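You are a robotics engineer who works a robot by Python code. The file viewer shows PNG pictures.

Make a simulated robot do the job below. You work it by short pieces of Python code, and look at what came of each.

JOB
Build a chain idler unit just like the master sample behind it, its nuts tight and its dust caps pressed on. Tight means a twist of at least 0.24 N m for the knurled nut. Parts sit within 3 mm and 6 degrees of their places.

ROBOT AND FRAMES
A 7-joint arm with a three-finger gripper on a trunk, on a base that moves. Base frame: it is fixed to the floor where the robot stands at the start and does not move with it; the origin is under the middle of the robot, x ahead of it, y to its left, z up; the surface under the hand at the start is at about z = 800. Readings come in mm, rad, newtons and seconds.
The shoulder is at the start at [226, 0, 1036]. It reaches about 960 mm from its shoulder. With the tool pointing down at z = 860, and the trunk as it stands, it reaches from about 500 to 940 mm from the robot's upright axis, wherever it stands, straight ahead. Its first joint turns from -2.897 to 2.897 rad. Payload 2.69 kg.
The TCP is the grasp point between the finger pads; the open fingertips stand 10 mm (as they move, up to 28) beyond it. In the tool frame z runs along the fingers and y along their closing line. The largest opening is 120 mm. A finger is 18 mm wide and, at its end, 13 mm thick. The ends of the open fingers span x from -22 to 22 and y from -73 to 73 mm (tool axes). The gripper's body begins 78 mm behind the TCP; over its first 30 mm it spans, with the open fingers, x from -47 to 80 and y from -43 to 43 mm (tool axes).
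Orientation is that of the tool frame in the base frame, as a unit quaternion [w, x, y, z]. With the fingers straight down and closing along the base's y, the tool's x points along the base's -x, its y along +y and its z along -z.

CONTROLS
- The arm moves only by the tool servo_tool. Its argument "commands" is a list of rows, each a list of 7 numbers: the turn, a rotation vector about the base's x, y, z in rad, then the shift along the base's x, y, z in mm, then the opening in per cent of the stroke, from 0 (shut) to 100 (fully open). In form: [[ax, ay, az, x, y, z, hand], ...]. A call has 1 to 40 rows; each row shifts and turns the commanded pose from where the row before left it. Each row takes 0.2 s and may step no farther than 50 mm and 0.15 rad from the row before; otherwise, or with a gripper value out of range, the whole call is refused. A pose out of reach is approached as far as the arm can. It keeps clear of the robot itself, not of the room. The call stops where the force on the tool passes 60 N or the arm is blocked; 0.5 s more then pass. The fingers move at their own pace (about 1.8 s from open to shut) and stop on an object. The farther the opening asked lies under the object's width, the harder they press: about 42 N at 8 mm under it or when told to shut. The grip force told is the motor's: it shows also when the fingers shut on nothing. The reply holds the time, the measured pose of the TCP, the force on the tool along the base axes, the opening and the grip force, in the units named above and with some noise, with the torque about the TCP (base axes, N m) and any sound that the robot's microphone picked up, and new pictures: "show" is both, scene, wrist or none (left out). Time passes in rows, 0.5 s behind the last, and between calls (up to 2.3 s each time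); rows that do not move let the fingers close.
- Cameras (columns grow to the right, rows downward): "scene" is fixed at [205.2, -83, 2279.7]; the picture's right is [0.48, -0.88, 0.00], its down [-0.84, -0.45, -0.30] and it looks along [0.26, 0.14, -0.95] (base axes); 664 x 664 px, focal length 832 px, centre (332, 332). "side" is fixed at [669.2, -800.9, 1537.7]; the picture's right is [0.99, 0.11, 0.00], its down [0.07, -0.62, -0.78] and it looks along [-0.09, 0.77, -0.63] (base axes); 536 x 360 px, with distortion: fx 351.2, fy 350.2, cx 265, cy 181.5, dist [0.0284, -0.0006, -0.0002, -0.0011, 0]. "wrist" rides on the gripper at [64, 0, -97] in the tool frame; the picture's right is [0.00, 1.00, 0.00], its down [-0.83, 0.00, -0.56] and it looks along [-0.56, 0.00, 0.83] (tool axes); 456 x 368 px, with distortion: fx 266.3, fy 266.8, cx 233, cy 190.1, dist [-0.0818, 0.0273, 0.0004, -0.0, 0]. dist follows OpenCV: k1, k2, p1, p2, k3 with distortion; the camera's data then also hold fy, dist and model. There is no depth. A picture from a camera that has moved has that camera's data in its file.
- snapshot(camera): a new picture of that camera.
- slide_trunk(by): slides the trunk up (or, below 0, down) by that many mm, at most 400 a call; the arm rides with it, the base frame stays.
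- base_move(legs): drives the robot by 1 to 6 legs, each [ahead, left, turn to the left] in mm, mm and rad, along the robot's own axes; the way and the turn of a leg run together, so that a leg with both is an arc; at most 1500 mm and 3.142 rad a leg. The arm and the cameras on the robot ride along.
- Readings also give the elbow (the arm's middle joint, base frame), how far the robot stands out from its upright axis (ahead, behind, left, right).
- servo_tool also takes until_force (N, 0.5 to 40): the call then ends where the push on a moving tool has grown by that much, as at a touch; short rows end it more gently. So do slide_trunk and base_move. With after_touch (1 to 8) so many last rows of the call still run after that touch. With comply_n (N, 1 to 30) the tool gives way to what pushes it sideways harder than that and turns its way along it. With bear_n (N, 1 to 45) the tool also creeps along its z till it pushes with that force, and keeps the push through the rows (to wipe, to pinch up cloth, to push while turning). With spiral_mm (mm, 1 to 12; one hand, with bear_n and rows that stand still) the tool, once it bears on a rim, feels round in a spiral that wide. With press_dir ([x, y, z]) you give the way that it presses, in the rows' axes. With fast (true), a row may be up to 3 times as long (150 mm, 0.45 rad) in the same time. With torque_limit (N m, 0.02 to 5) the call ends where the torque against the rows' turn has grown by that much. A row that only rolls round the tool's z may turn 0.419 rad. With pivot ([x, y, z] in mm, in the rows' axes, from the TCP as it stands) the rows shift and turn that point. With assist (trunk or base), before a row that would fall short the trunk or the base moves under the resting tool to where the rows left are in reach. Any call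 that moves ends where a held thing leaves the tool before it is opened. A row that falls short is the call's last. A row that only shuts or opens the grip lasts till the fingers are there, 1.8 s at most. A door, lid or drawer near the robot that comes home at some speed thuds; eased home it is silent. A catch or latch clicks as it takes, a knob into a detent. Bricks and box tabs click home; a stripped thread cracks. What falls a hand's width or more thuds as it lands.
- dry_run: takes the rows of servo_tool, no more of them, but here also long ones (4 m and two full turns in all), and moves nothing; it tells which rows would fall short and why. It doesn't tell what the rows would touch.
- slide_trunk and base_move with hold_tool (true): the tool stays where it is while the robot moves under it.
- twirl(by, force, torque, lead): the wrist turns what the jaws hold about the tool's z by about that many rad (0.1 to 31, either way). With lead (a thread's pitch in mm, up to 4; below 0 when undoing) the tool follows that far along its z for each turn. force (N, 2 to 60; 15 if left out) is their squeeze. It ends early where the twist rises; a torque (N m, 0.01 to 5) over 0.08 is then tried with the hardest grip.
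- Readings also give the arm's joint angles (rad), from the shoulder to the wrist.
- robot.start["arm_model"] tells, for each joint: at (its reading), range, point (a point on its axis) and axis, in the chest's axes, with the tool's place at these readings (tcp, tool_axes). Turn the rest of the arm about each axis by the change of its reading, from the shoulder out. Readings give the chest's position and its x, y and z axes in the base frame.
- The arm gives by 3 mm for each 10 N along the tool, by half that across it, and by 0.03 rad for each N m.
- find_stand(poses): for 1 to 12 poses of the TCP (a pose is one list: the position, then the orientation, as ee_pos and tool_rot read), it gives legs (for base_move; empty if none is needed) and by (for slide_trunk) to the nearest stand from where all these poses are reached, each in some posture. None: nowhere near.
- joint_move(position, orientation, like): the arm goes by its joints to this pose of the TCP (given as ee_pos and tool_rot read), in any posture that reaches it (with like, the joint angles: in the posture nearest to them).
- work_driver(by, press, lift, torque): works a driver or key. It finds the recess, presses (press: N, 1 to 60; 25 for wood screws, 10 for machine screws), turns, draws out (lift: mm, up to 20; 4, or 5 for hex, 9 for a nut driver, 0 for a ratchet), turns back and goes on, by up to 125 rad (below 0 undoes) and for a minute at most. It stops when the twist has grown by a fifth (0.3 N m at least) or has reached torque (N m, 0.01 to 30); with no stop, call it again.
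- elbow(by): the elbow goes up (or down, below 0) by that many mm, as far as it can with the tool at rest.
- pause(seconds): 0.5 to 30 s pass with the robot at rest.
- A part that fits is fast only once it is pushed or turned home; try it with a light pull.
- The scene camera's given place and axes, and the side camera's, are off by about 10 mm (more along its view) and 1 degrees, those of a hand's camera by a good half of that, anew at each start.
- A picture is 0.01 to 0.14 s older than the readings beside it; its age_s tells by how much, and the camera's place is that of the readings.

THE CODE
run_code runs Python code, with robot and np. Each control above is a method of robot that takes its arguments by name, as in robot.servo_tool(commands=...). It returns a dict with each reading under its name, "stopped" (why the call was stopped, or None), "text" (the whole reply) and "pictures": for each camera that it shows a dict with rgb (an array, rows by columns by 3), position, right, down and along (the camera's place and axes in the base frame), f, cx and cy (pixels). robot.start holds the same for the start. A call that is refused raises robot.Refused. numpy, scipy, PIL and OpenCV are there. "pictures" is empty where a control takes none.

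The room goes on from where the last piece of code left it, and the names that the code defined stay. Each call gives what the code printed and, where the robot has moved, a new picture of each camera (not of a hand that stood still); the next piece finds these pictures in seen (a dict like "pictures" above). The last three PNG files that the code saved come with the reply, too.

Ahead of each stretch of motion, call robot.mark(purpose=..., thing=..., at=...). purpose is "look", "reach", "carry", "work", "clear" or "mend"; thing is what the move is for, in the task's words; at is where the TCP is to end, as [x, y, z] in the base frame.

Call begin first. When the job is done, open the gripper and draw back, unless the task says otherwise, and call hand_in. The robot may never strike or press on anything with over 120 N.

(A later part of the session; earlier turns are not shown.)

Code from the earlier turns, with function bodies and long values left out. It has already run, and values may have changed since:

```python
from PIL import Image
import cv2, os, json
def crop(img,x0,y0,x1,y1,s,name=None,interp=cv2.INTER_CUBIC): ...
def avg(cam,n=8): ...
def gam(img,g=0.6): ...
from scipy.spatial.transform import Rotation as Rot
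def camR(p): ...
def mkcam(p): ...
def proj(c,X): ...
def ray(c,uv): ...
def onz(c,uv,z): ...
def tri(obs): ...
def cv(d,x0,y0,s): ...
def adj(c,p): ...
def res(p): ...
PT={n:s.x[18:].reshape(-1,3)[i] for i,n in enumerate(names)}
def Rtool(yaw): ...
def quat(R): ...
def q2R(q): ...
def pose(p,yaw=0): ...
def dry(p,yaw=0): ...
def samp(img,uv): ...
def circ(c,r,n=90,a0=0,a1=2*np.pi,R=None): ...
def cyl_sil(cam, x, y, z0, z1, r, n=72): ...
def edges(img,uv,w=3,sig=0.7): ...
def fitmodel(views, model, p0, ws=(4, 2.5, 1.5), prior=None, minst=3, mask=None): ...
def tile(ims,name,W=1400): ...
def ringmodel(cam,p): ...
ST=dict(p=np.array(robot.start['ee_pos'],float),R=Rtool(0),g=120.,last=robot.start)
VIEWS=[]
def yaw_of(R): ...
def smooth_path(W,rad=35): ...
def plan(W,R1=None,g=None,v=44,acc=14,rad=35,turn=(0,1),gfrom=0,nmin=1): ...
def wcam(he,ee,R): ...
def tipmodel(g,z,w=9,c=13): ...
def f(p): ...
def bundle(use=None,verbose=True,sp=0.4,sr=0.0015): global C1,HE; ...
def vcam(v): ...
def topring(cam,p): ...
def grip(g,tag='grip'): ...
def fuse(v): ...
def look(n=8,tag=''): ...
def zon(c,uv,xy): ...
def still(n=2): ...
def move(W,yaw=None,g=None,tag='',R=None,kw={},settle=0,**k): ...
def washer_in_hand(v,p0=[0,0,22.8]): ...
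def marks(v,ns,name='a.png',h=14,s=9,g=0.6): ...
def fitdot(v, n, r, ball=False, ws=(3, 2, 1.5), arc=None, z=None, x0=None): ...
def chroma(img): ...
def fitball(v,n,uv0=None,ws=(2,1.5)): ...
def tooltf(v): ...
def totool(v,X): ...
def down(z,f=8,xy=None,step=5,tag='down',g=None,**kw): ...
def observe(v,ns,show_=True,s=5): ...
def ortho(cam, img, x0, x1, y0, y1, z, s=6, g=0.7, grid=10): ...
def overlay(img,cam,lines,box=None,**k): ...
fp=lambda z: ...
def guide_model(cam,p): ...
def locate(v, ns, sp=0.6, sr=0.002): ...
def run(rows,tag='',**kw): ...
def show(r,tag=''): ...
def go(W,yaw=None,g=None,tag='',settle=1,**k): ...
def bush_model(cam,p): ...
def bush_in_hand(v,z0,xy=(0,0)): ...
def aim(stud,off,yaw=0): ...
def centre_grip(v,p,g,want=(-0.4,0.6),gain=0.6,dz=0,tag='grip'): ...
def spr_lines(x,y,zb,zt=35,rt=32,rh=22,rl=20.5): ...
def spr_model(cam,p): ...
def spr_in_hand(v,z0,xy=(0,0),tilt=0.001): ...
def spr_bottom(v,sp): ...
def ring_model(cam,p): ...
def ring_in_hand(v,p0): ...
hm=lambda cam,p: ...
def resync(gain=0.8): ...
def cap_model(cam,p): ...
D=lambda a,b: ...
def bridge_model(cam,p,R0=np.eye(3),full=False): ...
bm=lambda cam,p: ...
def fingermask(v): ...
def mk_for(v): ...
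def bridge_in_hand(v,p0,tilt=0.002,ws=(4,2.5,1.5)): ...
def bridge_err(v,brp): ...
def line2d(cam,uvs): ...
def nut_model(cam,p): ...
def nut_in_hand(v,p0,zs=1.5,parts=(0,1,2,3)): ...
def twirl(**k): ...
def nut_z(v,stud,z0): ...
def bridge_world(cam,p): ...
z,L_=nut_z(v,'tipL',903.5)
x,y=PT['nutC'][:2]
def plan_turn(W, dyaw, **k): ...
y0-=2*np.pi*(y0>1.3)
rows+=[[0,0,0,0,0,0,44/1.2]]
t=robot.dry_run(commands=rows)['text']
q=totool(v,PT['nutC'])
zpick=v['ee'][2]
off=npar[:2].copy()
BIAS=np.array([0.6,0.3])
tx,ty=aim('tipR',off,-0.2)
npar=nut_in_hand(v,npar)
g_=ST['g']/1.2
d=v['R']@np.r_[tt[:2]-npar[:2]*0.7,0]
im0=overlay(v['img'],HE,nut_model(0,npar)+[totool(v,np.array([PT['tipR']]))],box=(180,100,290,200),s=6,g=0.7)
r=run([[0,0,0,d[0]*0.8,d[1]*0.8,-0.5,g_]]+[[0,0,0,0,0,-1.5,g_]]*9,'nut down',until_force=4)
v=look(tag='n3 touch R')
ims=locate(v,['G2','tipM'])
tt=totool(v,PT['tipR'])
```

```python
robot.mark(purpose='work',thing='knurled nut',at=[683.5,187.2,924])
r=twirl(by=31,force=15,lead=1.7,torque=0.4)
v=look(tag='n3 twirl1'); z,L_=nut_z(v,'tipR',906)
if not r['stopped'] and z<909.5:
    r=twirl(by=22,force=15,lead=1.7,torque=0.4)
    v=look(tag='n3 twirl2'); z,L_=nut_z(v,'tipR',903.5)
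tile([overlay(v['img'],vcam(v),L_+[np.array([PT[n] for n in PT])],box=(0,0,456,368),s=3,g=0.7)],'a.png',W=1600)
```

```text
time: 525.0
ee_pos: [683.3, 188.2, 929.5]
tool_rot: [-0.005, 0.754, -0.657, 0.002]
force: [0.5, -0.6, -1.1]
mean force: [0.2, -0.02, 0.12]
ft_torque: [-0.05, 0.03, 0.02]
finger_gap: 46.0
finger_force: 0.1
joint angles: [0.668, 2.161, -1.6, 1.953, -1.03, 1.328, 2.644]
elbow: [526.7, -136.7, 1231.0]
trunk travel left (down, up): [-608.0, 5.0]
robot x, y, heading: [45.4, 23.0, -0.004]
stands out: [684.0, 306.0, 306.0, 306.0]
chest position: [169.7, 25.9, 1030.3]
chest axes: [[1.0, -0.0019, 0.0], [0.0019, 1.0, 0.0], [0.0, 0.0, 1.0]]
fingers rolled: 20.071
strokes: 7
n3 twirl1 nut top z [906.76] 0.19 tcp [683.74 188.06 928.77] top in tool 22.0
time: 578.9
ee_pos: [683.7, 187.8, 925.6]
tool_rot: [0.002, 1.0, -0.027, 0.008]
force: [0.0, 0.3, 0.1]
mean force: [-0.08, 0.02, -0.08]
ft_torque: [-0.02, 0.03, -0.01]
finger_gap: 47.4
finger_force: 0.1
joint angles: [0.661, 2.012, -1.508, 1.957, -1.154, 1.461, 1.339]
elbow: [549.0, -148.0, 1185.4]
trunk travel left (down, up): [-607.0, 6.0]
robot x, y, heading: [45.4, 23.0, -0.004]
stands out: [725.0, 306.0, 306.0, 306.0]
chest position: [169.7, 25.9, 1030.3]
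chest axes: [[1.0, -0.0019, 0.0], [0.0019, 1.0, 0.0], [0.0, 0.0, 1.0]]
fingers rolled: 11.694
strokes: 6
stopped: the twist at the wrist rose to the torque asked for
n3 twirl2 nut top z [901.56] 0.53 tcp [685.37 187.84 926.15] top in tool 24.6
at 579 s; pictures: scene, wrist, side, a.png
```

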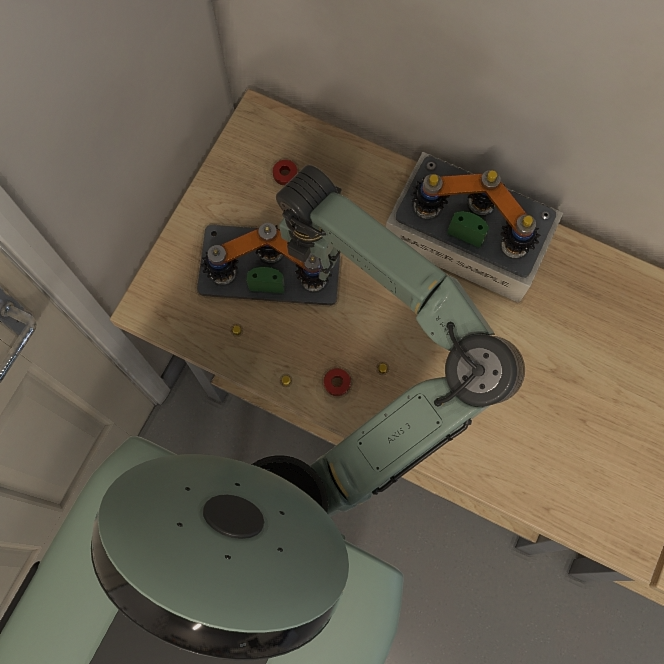

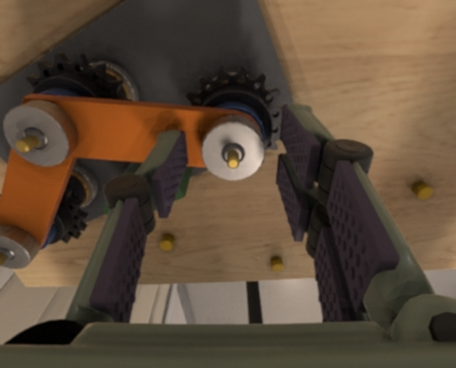

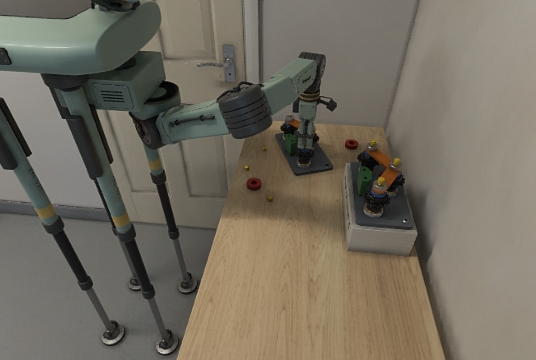

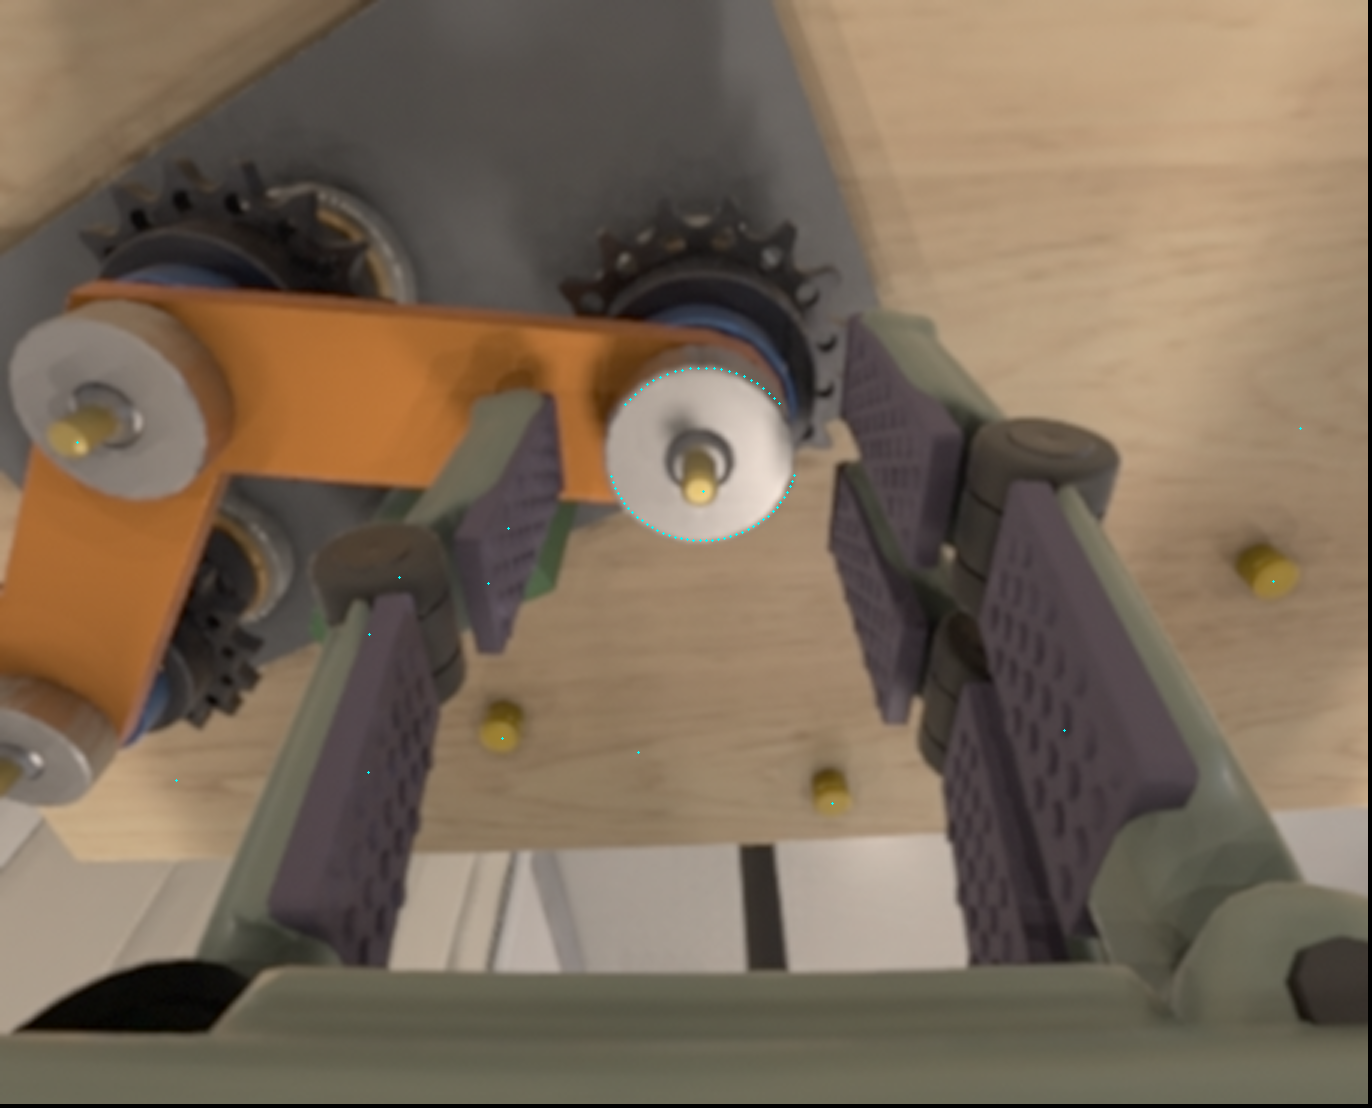

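```python
sc=avg('scene',8); sd=avg('side',8); wr=avg('wrist',4)
Image.fromarray(cv2.resize(sc['rgb'],None,fx=1.6,fy=1.6,interpolation=cv2.INTER_CUBIC)).save('sc.png')
Image.fromarray(cv2.resize(sd['rgb'],None,fx=2.4,fy=2.4,interpolation=cv2.INTER_CUBIC)).save('sd.png')
Image.fromarray(cv2.resize(wr['rgb'],None,fx=2,fy=2,interpolation=cv2.INTER_CUBIC)).save('wr.png')
print([v['tag'] for v in VIEWS])
```

```text
['start', 'wash2 high', 'wash2 low', 'wash2 gripped', 'w1 carry', 'w1 over R', 'w1 thread R', 'w1 seated R', 'after w1', 'wash1 at', 'wash1 gripped', 'w2 over M', 'w2 thread M', 'w2 seated M', 'wash3 hover', 'wash3 at', 'wash3 gripped', 'w3 over L', 'guide hover', 'guide at', 'guide gripped', 'guide over pins', 'guide aligned', 'bush1 at', 'bush1 gripped', 'b1 over M', 'b1 released', 'bush2 at', 'bush2 gripped', 'b2 over L', 'b2 thread L', 'bush3 at', 'bush3 gripped', 'b3 over R', 'sprB at', 'sprB gripped', 's1 over R', 'sprC at', 'sprC gripped', 's2 over M', 'sprA at', 'sprA gripped', 's3 over L', 'blue2 at', 'blue2 gripped', 'bl2 over L', 'bl2 seated', 'bl2 released', 'blue3 at', 'blue3 gripped', 'bl3 over R', 'bl3 thread R', 'after base', 'blue1 at', 'blue1 gripped', 'bl1 over M', 'bl1 thread M', 'bridge hover', 'bridge at', 'bridge gripped', 'bridge lifted', 'bridge over', 'bridge tips', 'bridge seated', 'bridge released', 'nutA at', 'nutA gripped', 'n1 over M', 'n1 tip M', 'n1 touch M', 'n1 twirl1', 'n1 twirl2', 'nutB at', 'nutB gripped', 'n2 over L', 'n2 tip L', 'n2 touch L', 'n2 twirl1', 'n2 twirl2', 'nutC at', 'nutC gripped', 'n3 over R', 'n3 tip R', 'n3 touch R', 'n3 twirl1', 'n3 twirl2']
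at 579 s; pictures: sc.png, sd.png, wr.png
```

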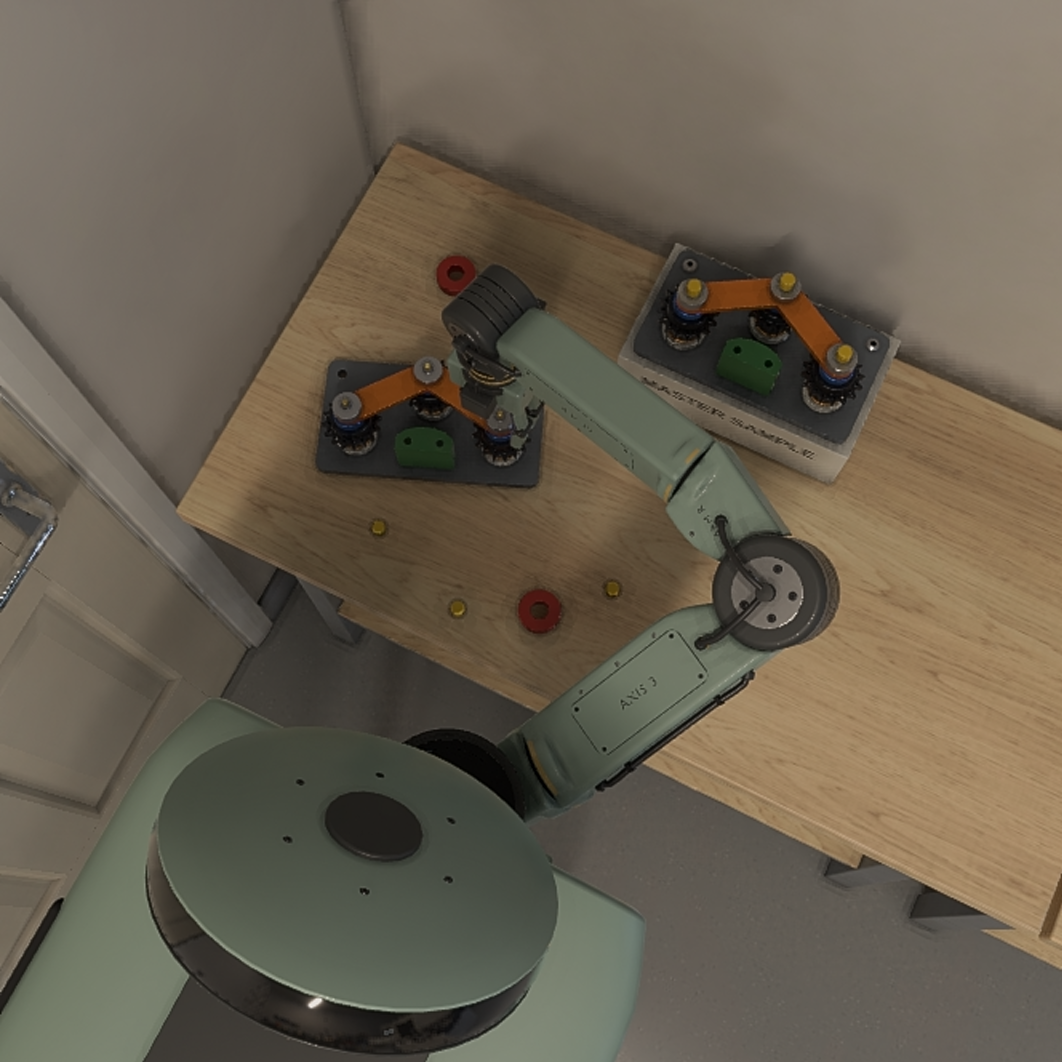

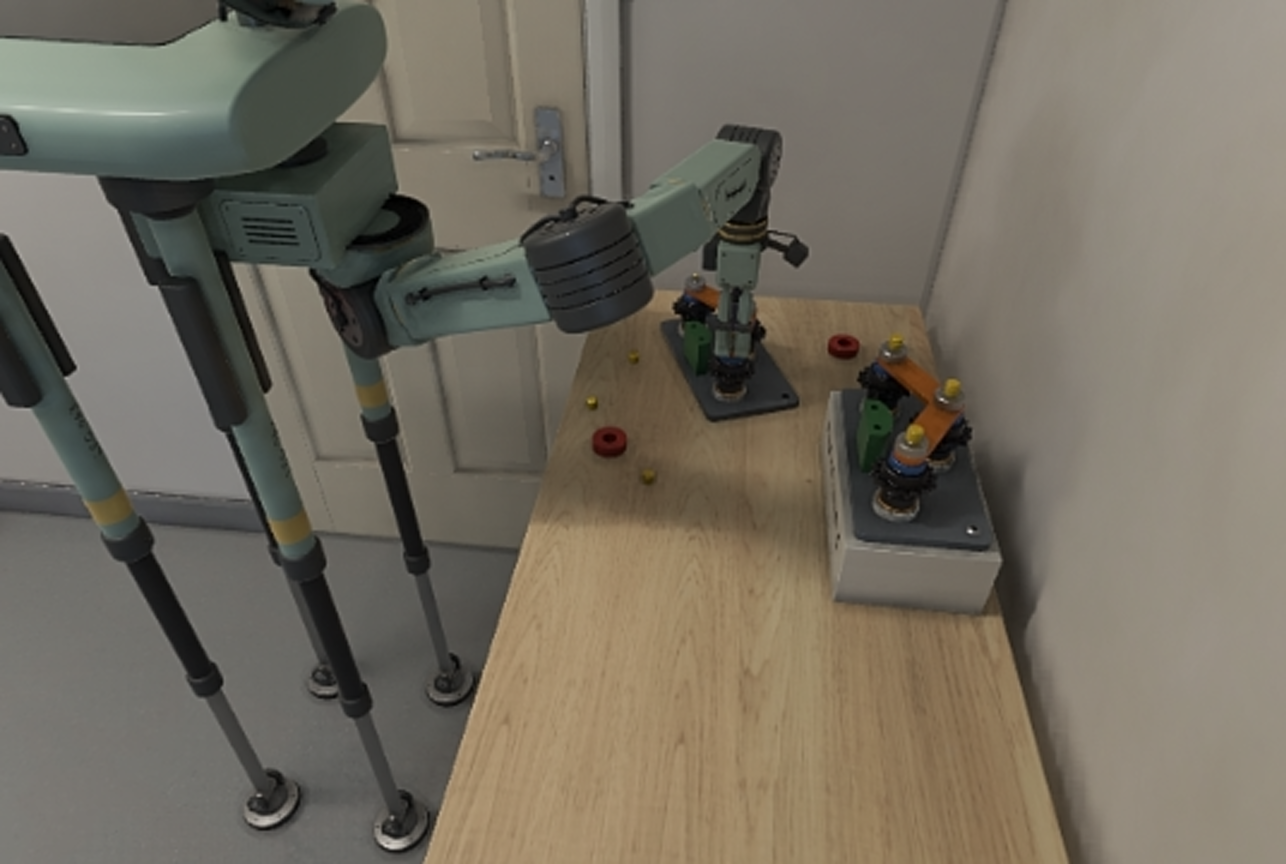

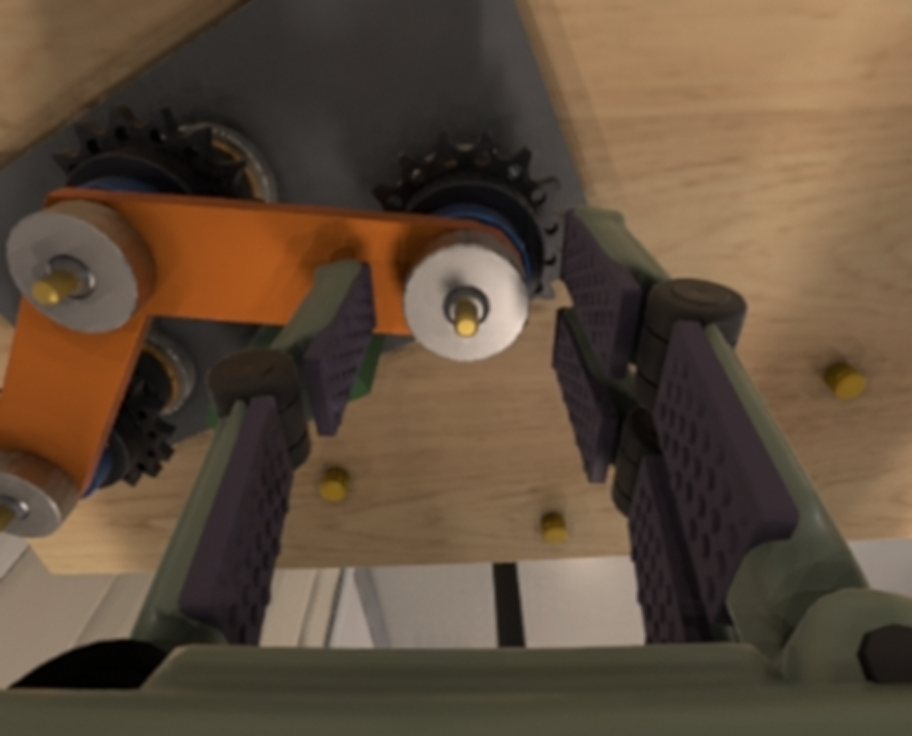

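```python
v=look(tag='caps from R')
ims=locate(v,['tipM','tipR'],sp=1.2)
print('tool',tooltf(v)[0],yaw_of(tooltf(v)[1]))
z,L=nut_z(v,'tipR',903)
c=vcam(v)
for n in ['cap1','cap2','cap3']:
    p,e,E=fitmodel([(c,chroma(v['img']))],cap_model,[*PT[n][:2],811.7,7.4,11.5,0],prior=[5,5,0.05,0.05,0.05,1],ws=(3,2,1.5))
    print(n,p.round(2),round(e,2),p[:2]-PT[n][:2])
    ims.append(overlay(v['img'],c,cap_model(c,p),s=8,pad=10,g=0.6))
tile(ims,'a.png')
for n in ['cap3','cap1','cap2']:
    rows=plan([np.r_[ST['p'][:2],975],np.r_[PT[n][:2],975],np.r_[PT[n][:2],831]],Rtool(-3.19),36)
    print(n,len(rows),robot.dry_run(commands=rows)['text'])
```

```text
tipM r 3.13 e 0.18 d [0.96 0.18] | tipR r 2.82 e 0.08 d [0.7  0.58] | 
dq [ 0.51 -0.06  1.17] [-0.62 -0.57  0.31] res [-0.   0.2  0.  -0.2]
tool [684.75 187.26 926.46] 3.0889963318382674
caps from R nut top z [902.94] 0.3 tcp [684.75 187.26 926.46] top in tool 23.5
cap1 [533.71 269.88 811.7    7.12  11.51   0.  ] 0.2 [ 0.97 -0.17]
cap2 [489.28 145.55 811.7    6.84  11.51   0.  ] 0.1 [ 0.4  -0.25]
cap3 [586.69  -0.85 811.7    7.15  11.52   0.  ] 0.19 [ 0.74 -0.42]
cap3 12 every row is in reach
cap1 11 every row is in reach
cap2 12 would fall short: row 9, 10, 11 (row 9: joint 4 at its end (1 is at the shoulder); short by 11.0 mm and 0.0 rad; the last pose is in reach with the trunk moved by -100.0 mm; with assist the robot looks for a place from which the rows are in reach)
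at 579 s; pictures: scene, wrist, side, a.png
```

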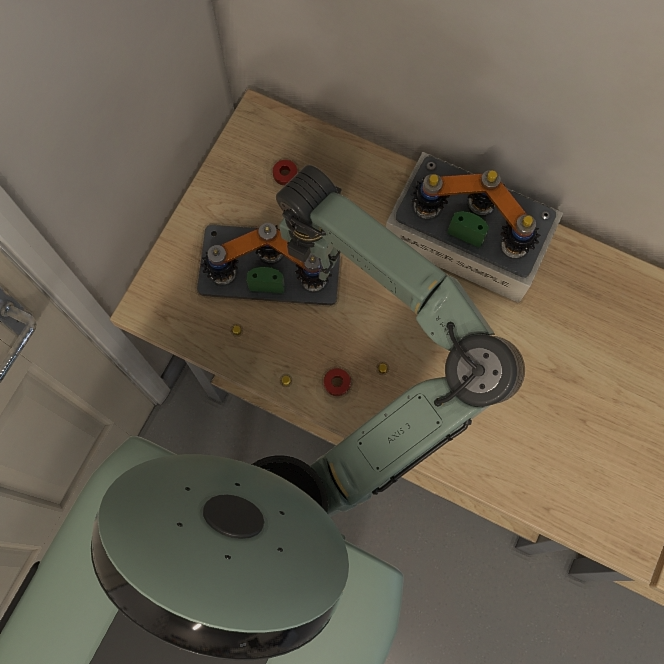

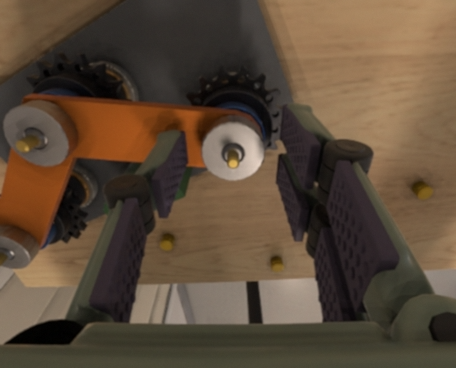

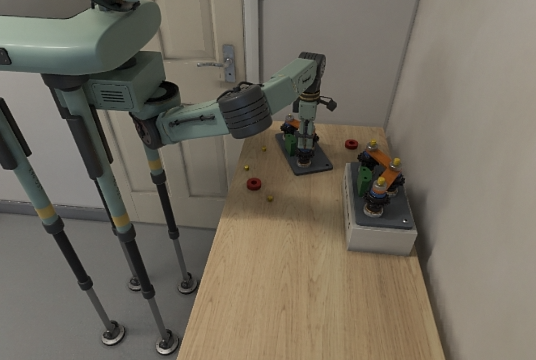

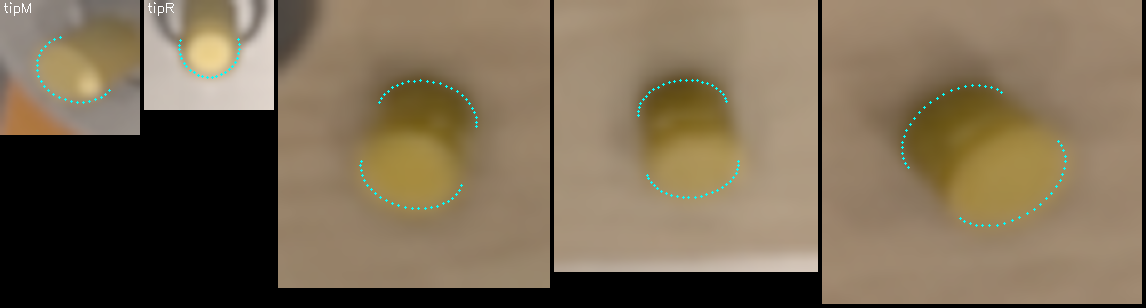

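```python
PT['cap1']=np.array([533.3,269.9,811.7]);PT['cap2']=np.array([489.1,145.6,811.7]);PT['cap3']=np.array([586.4,-0.7,811.7])
t,Rm=tooltf(v); ST['p']=t+np.r_[BIAS,0]; ST['R']=Rm.copy()
YW=-3.19
tg=np.r_[PT['cap3'][:2]+BIAS,835]
robot.mark(purpose='clear',thing='knurled nut',at=[684.7,187.3,965])
rows=plan([np.r_[ST['p'][:2],978],np.r_[tg[:2]+[10,20],930],np.r_[tg[:2],880],tg],Rtool(YW),36,gfrom=0.3,rad=30)
P=ST['p']+np.cumsum(np.array(rows)[:,3:6],0); print(P.round(0))
robot.mark(purpose='reach',thing='dust cap',at=tg.tolist())
rows+=[[0,0,0,0,0,0,30]]
print(robot.dry_run(commands=rows)['text'])
assert P[1,2]>945 and np.linalg.norm(P[1,:2]-ST['p'][:2])<5
r=run(rows,'cap3 at')
v=look(tag='cap3 at')
c=vcam(v)
p,e,E=fitmodel([(c,chroma(v['img']))],cap_model,[*PT['cap3'][:2],811.7,7.3,11.5,0],prior=[5,5,0.05,0.3,0.3,1],ws=(6,4,2.5,1.5))
print(p.round(2),round(e,2),'in tool',totool(v,p[:3]).round(2))
tile([overlay(v['img'],c,cap_model(c,p),s=8,pad=25,g=0.6)],'a.png')
```

```text
[[685. 188. 935.]
 [685. 187. 957.]
 [673. 164. 971.]
 [655. 130. 961.]
 [637.  96. 952.]
 [619.  62. 942.]
 [602.  28. 929.]
 [591.   7. 898.]
 [587.   0. 865.]
 [587.  -0. 844.]
 [587.  -0. 835.]]
every row is in reach
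cap3 at t 581.6 pos [585.1   0.6 834.6] cmd [587.   -0.4 835. ] rot err [ 2. -2. -4.] F [-1.5, 0.2, 0.9] T [-0.02, 0.01, 0.03] gap 36.3 0.1
[585.47  -0.36 811.7    7.33  13.     0.  ] 0.08 in tool [-0.16  1.34 22.69]
at 582 s; pictures: scene, wrist, side, a.png
```

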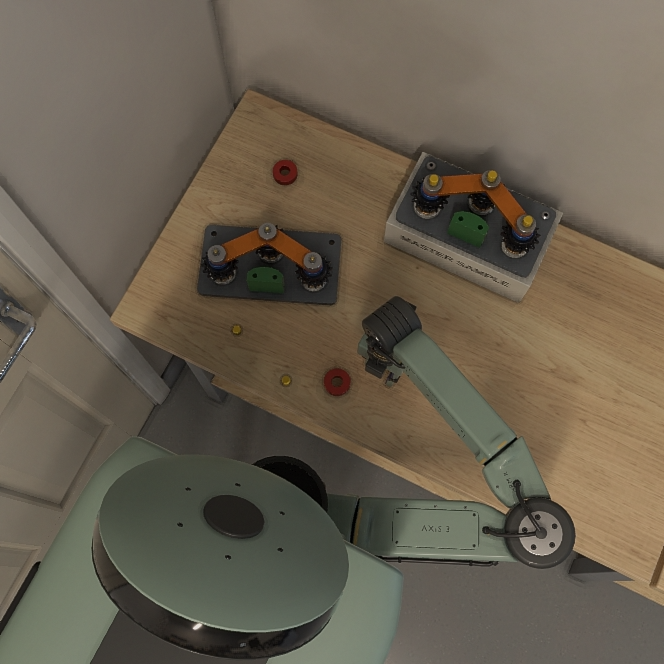

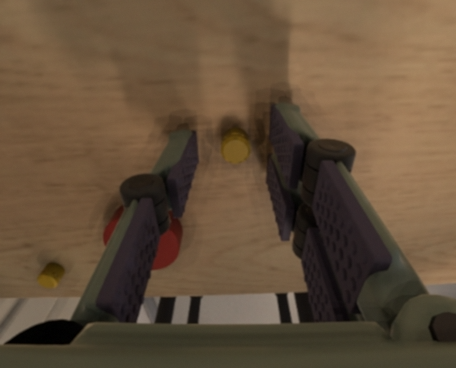

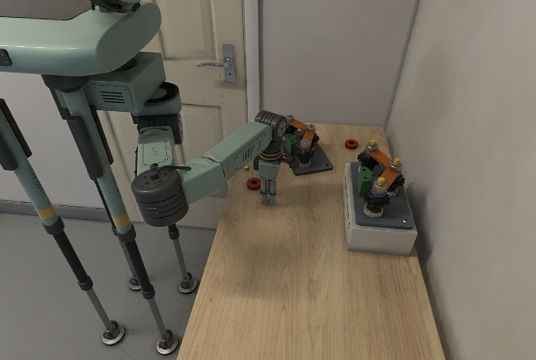

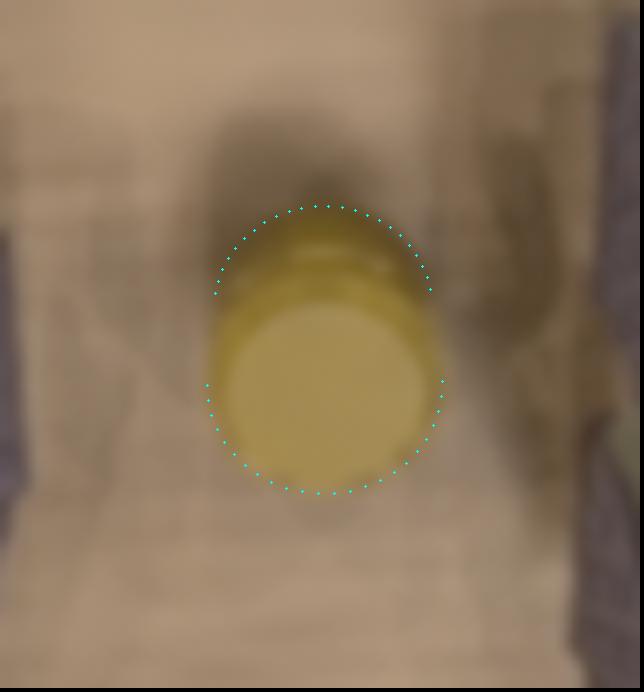

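```python
def cap2_model(cam,p):
    x,y,zb,r,H,rt=p
    d=np.array([x,y])-cam['t'][:2]; a=np.arctan2(d[1],d[0])
    L=[circ([x,y,zb],r,24,a+np.pi*.58,a+np.pi*1.42),circ([x,y,zb+H],rt,48)]
    for s_ in (1,-1):
        b=a+s_*(np.pi/2+np.arcsin(r/np.linalg.norm(d)))
        L.append(np.array([[x+r*np.cos(b),y+r*np.sin(b),z] for z in np.linspace(zb+0.5,zb+H-2,10)]))
    return L
def mixim(img): return np.concatenate([chroma(img),img*0.6],-1)
for im in (v['img'],chroma(v['img'])):
    p,e,E=fitmodel([(c,im)],cap2_model,[585.8,-0.36,800.2,7.3,12,6.0],prior=[5,5,0.05,1,2,1],ws=(2,1.5,1.2),minst=1.5)
    print(p.round(2),round(e,2),'bottom in tool',totool(v,p[:3]).round(2))
tile([overlay(v['img'],c,cap2_model(c,p),s=12,pad=10,g=0.6),crop(gam(v['img'],0.6),170,90,310,250,5)],'a.png')
```

```text
[586.19  -0.4  800.2    7.47  13.22   5.94] 0.09 bottom in tool [ 0.53  1.36 34.19]
[586.28  -0.31 800.2    7.1   14.46   6.37] 0.19 bottom in tool [ 0.61  1.27 34.19]
at 582 s; pictures: a.png
```

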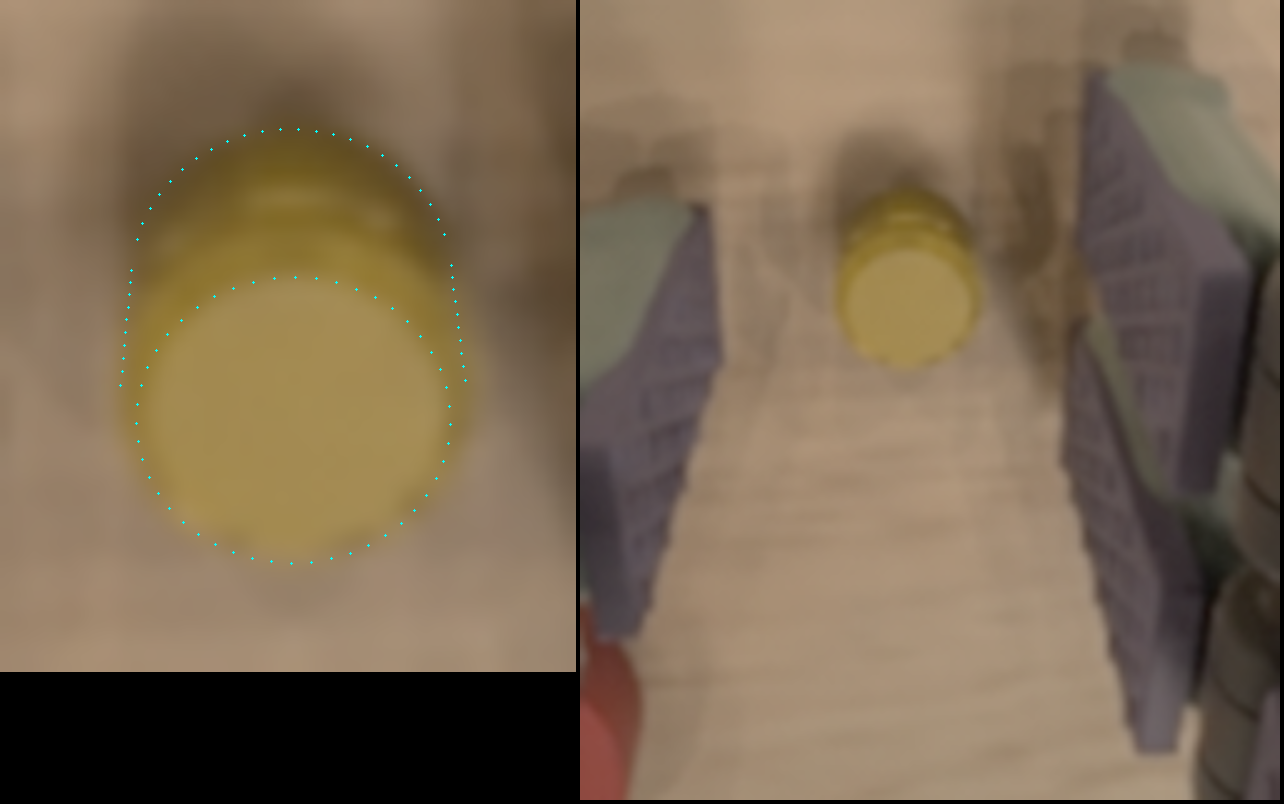

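```python
robot.mark(purpose='reach',thing='dust cap',at=[586.4,-0.5,831])
r=run([[0,0,0,0,-0.3,-4,24/1.2],[0,0,0,0,0,0,6/1.2]],'cap3 grip')
v=look(tag='cap3 gripped'); c=vcam(v)
def cap_mask(v):
    return lambda cam,L,uv:np.ones(len(L))
p,e,E=fitmodel([(c,v['img'])],cap2_model,[*v['ee'][:2],800.2,7.45,13.1,5.95],prior=[5,5,0.05,0.05,0.3,0.1],ws=(4,2.5,1.5),minst=1.5)
print(p.round(2),round(e,2),'bottom in tool',totool(v,p[:3]).round(2))
tile([overlay(v['img'],c,cap2_model(c,p),s=12,pad=10,g=0.6),crop(gam(v['img'],0.6),170,90,310,250,5)],'a.png')
```

```text
cap3 grip t 582.9 pos [586.6  -0.6 831. ] cmd [587.   -0.7 831. ] rot err [ 2. -0. -6.] F [0.1, 0.5, -0.5] T [0.01, -0.03, 0.02] gap 13.6 42.0
[586.99  -0.71 800.2    7.29  13.21   5.95] 0.1 bottom in tool [-0.57  0.52 31.  ]
at 583 s; pictures: scene, wrist, side, a.png
```

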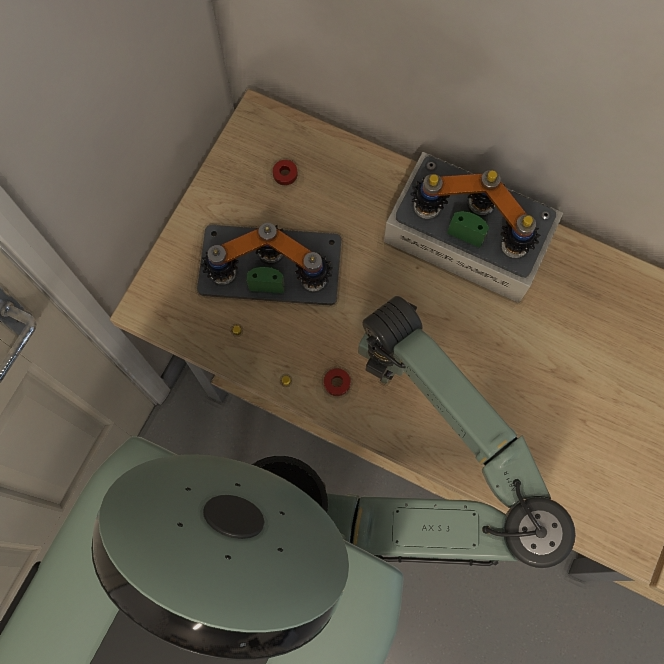

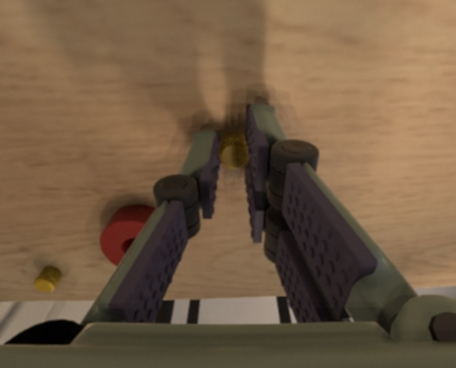

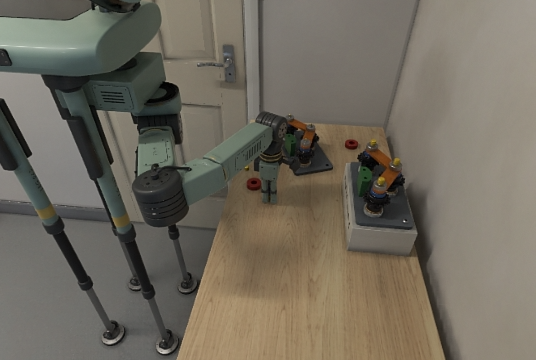

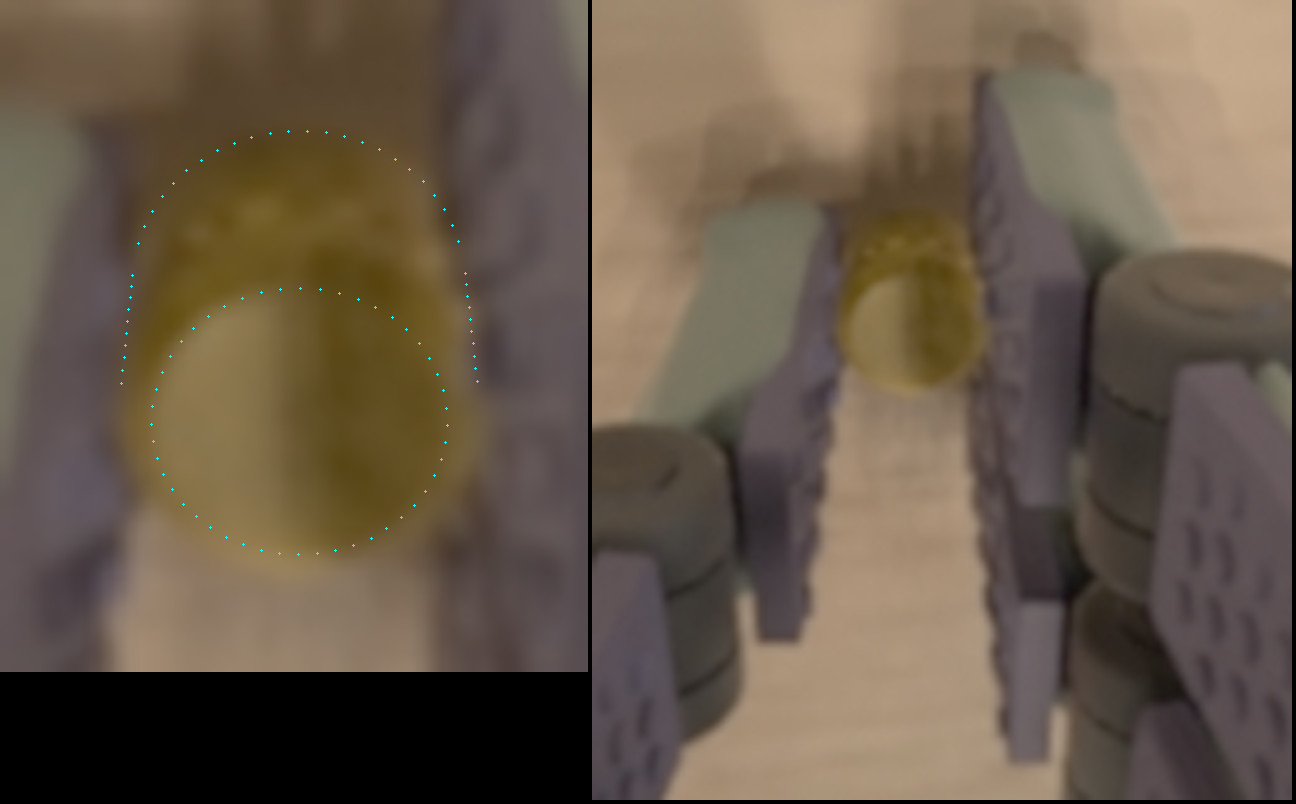

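```python
off=np.array([-0.5,0.45,31.0]); vg=v
tg=np.r_[aim('tipR',off,YW),972]
robot.mark(purpose='carry',thing='dust cap',at=[*tg[:2],936])
r=go([np.r_[ST['p'][:2],900],np.r_[tg[:2]-[35,66],982],tg],YW,tag='c1 over R',settle=2,rad=40)
v=look(tag='c1 over R'); c=vcam(v)
names=['tipR','tipM','tipL']
tile([overlay(v['img'],c,[circ(PT[n],3,16) for n in names]+[circ(PT[n],2,12) for n in ['G1','G2','ph2','red2']],box=(0,0,456,368),s=3,g=0.7)],'a.png')
```

```text
c1 over R t 585.4 pos [681.6 188.8 973.4] cmd [684.7 187.9 972. ] rot err [-0.  0. -6.] F [-0.6, -0.4, -0.3] T [-0.01, -0.01, 0.0] gap 13.6 42.1
    ['mean force: [0.7, 0.02, 0.26]']
at 585 s; pictures: scene, wrist, side, a.png
```

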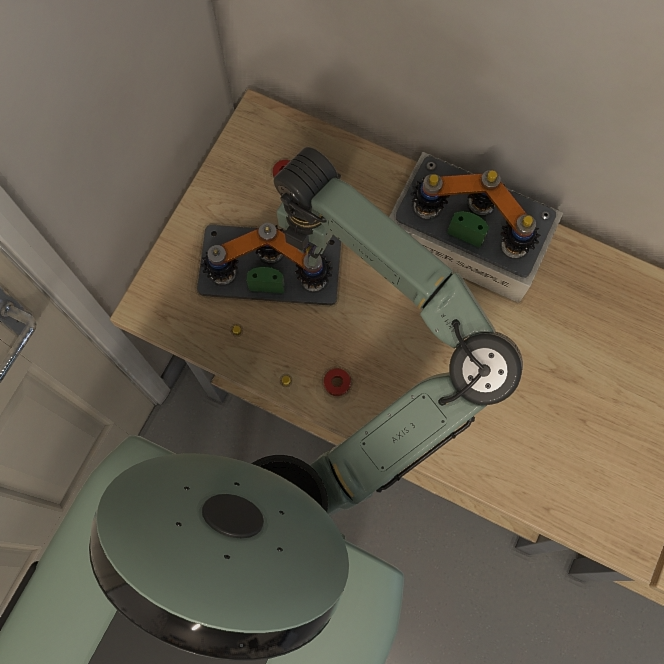

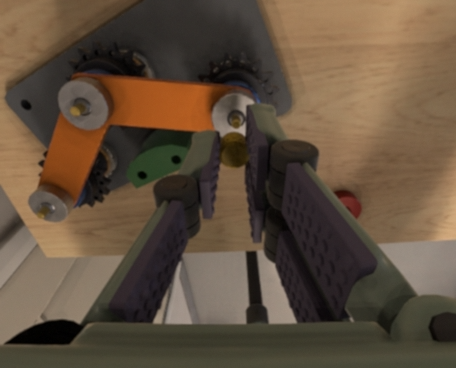

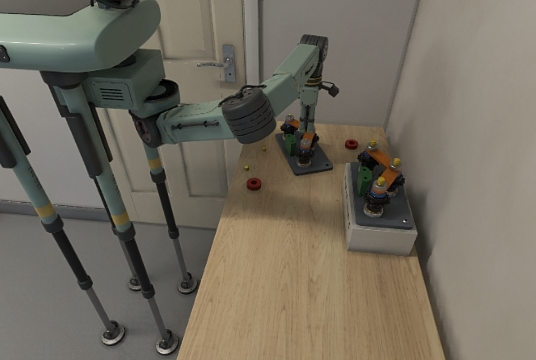

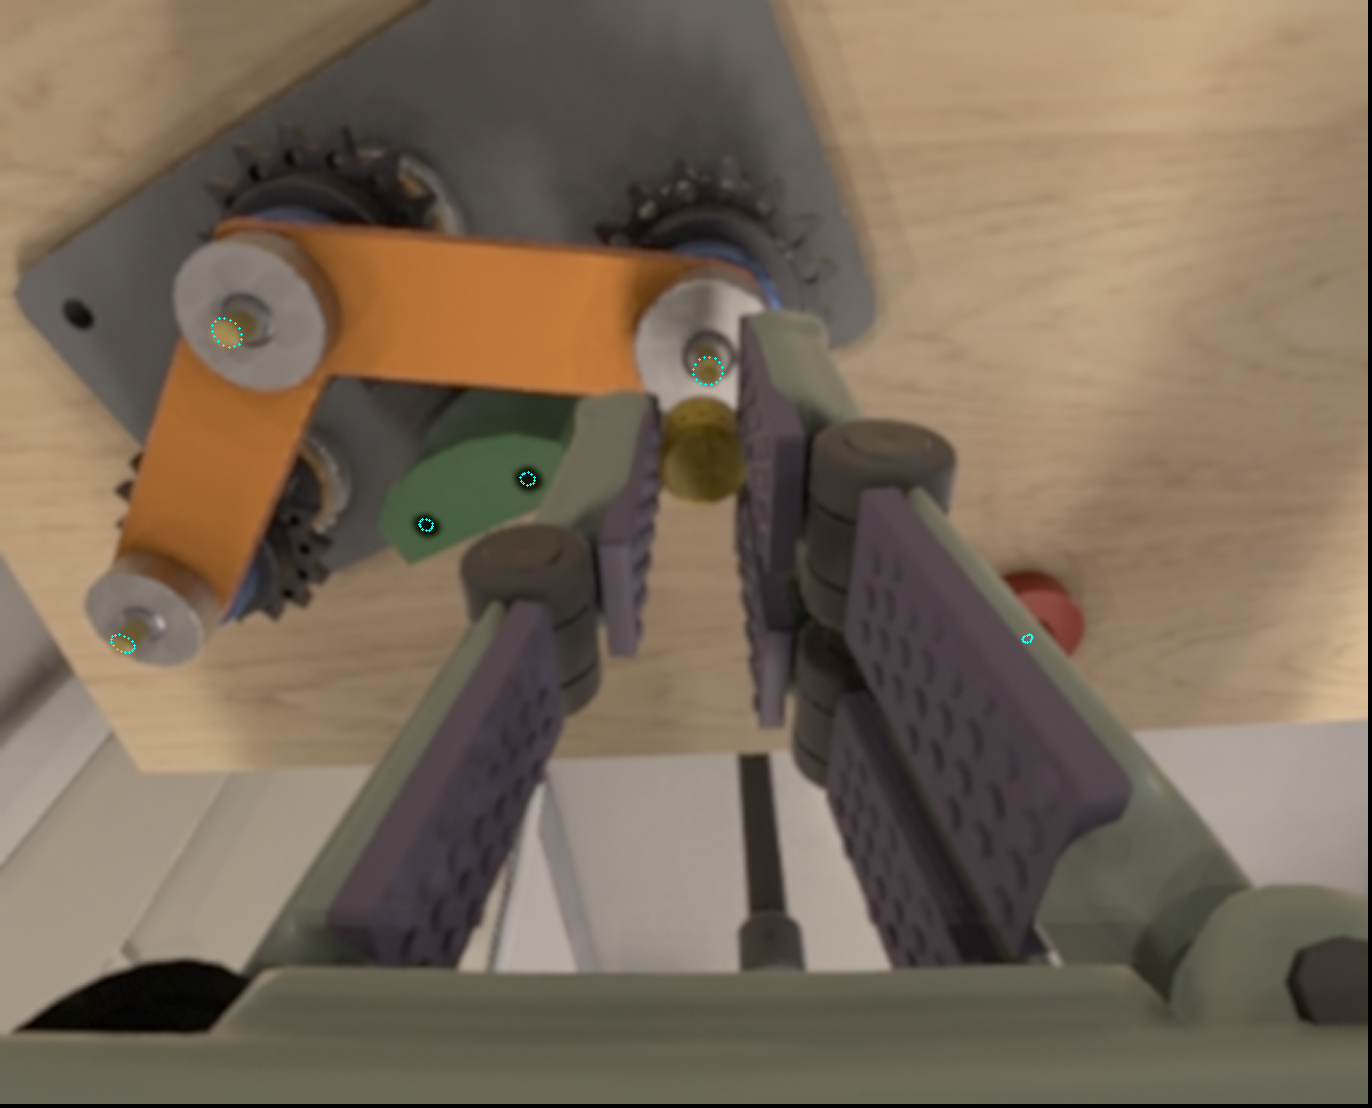

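```python
def captool(v,off0):
    c=vcam(v); t,Rm=tooltf(v); b=t+Rm@off0
    p,e,E=fitmodel([(c,v['img'])],cap2_model,[*b,7.35,13.2,5.95],prior=[5,5,0.02,0.05,0.1,0.1],ws=(3,2,1.5),minst=1.5)
    o=totool(v,p[:3]); print('cap in tool',o.round(2),'e',round(e,2),'world',p[:3].round(2)); return o,p
ims=locate(v,['tipR','tipM','tipL','G1','G2','ph1'])
o,p=captool(v,off); print('stud',PT['tipR'])
r=down(949.8,4,step=5,tag='c1 near')
v=look(tag='c1 tip R')
ims=locate(v,['tipM','tipL','G1','ph1'])
o,p=captool(v,off); print('err',p[:2]-PT['tipR'][:2])
c=vcam(v)
tile(ims+[overlay(v['img'],c,cap2_model(c,p)+[circ([*PT['tipR'][:2],903],16,60)],s=7,pad=15,g=0.6)],'a.png')
```

```text
tipR r 2.1 e 0.11 d [-0.41  0.04] | tipM r 3.16 e 0.02 d [-0.16 -0.09] | tipL r 2.94 e 0.07 d [ 0.05 -0.63] | G1 r 3.95 e 0.01 d [-0.27 -0.07] | G2 r 4.0 e 0.01 d [-0.19 -0.18] | ph1 r 4.99 e 0.01 d [ 0.02 -0.03] | 
dq [0.37 0.69 0.44] [0.34 0.01 0.1 ] res [ 0.1 -0.2  0.1  0.1 -0.4  0.1 -0.  -0.1 -0.1 -0.   0.2  0.1]
cap in tool [-0.73  0.61 31.  ] e 0.12 world [682.58 188.52 942.35]
stud [683.56 187.18 913.14]
c1 near t 586.8 pos [682.9 188.8 950.7] cmd [684.7 187.9 949.8] rot err [ 0.  2. -4.] F [-0.1, -0.6, 0.2] T [0.03, 0.0, 0.0] gap 13.6 41.4
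tipM r 3.17 e 0.09 d [-0.31  1.41] | tipL r 2.93 e 0.09 d [-0.49  1.36] | G1 r 3.94 e 0.09 d [-0.47  1.47] | ph1 r 5.04 e 0.02 d [-0.24  1.23] | 
dq [ 0.05 -0.04 -0.18] [ 0.19 -1.13 -0.28] res [ 0.1 -0.  -0.1 -0.   0.2 -0.1 -0.1  0.1]
cap in tool [-0.48  1.01 31.  ] e 0.23 world [683.18 187.81 919.64]
err [-0.38  0.63]
at 587 s; pictures: scene, wrist, side, a.png
```

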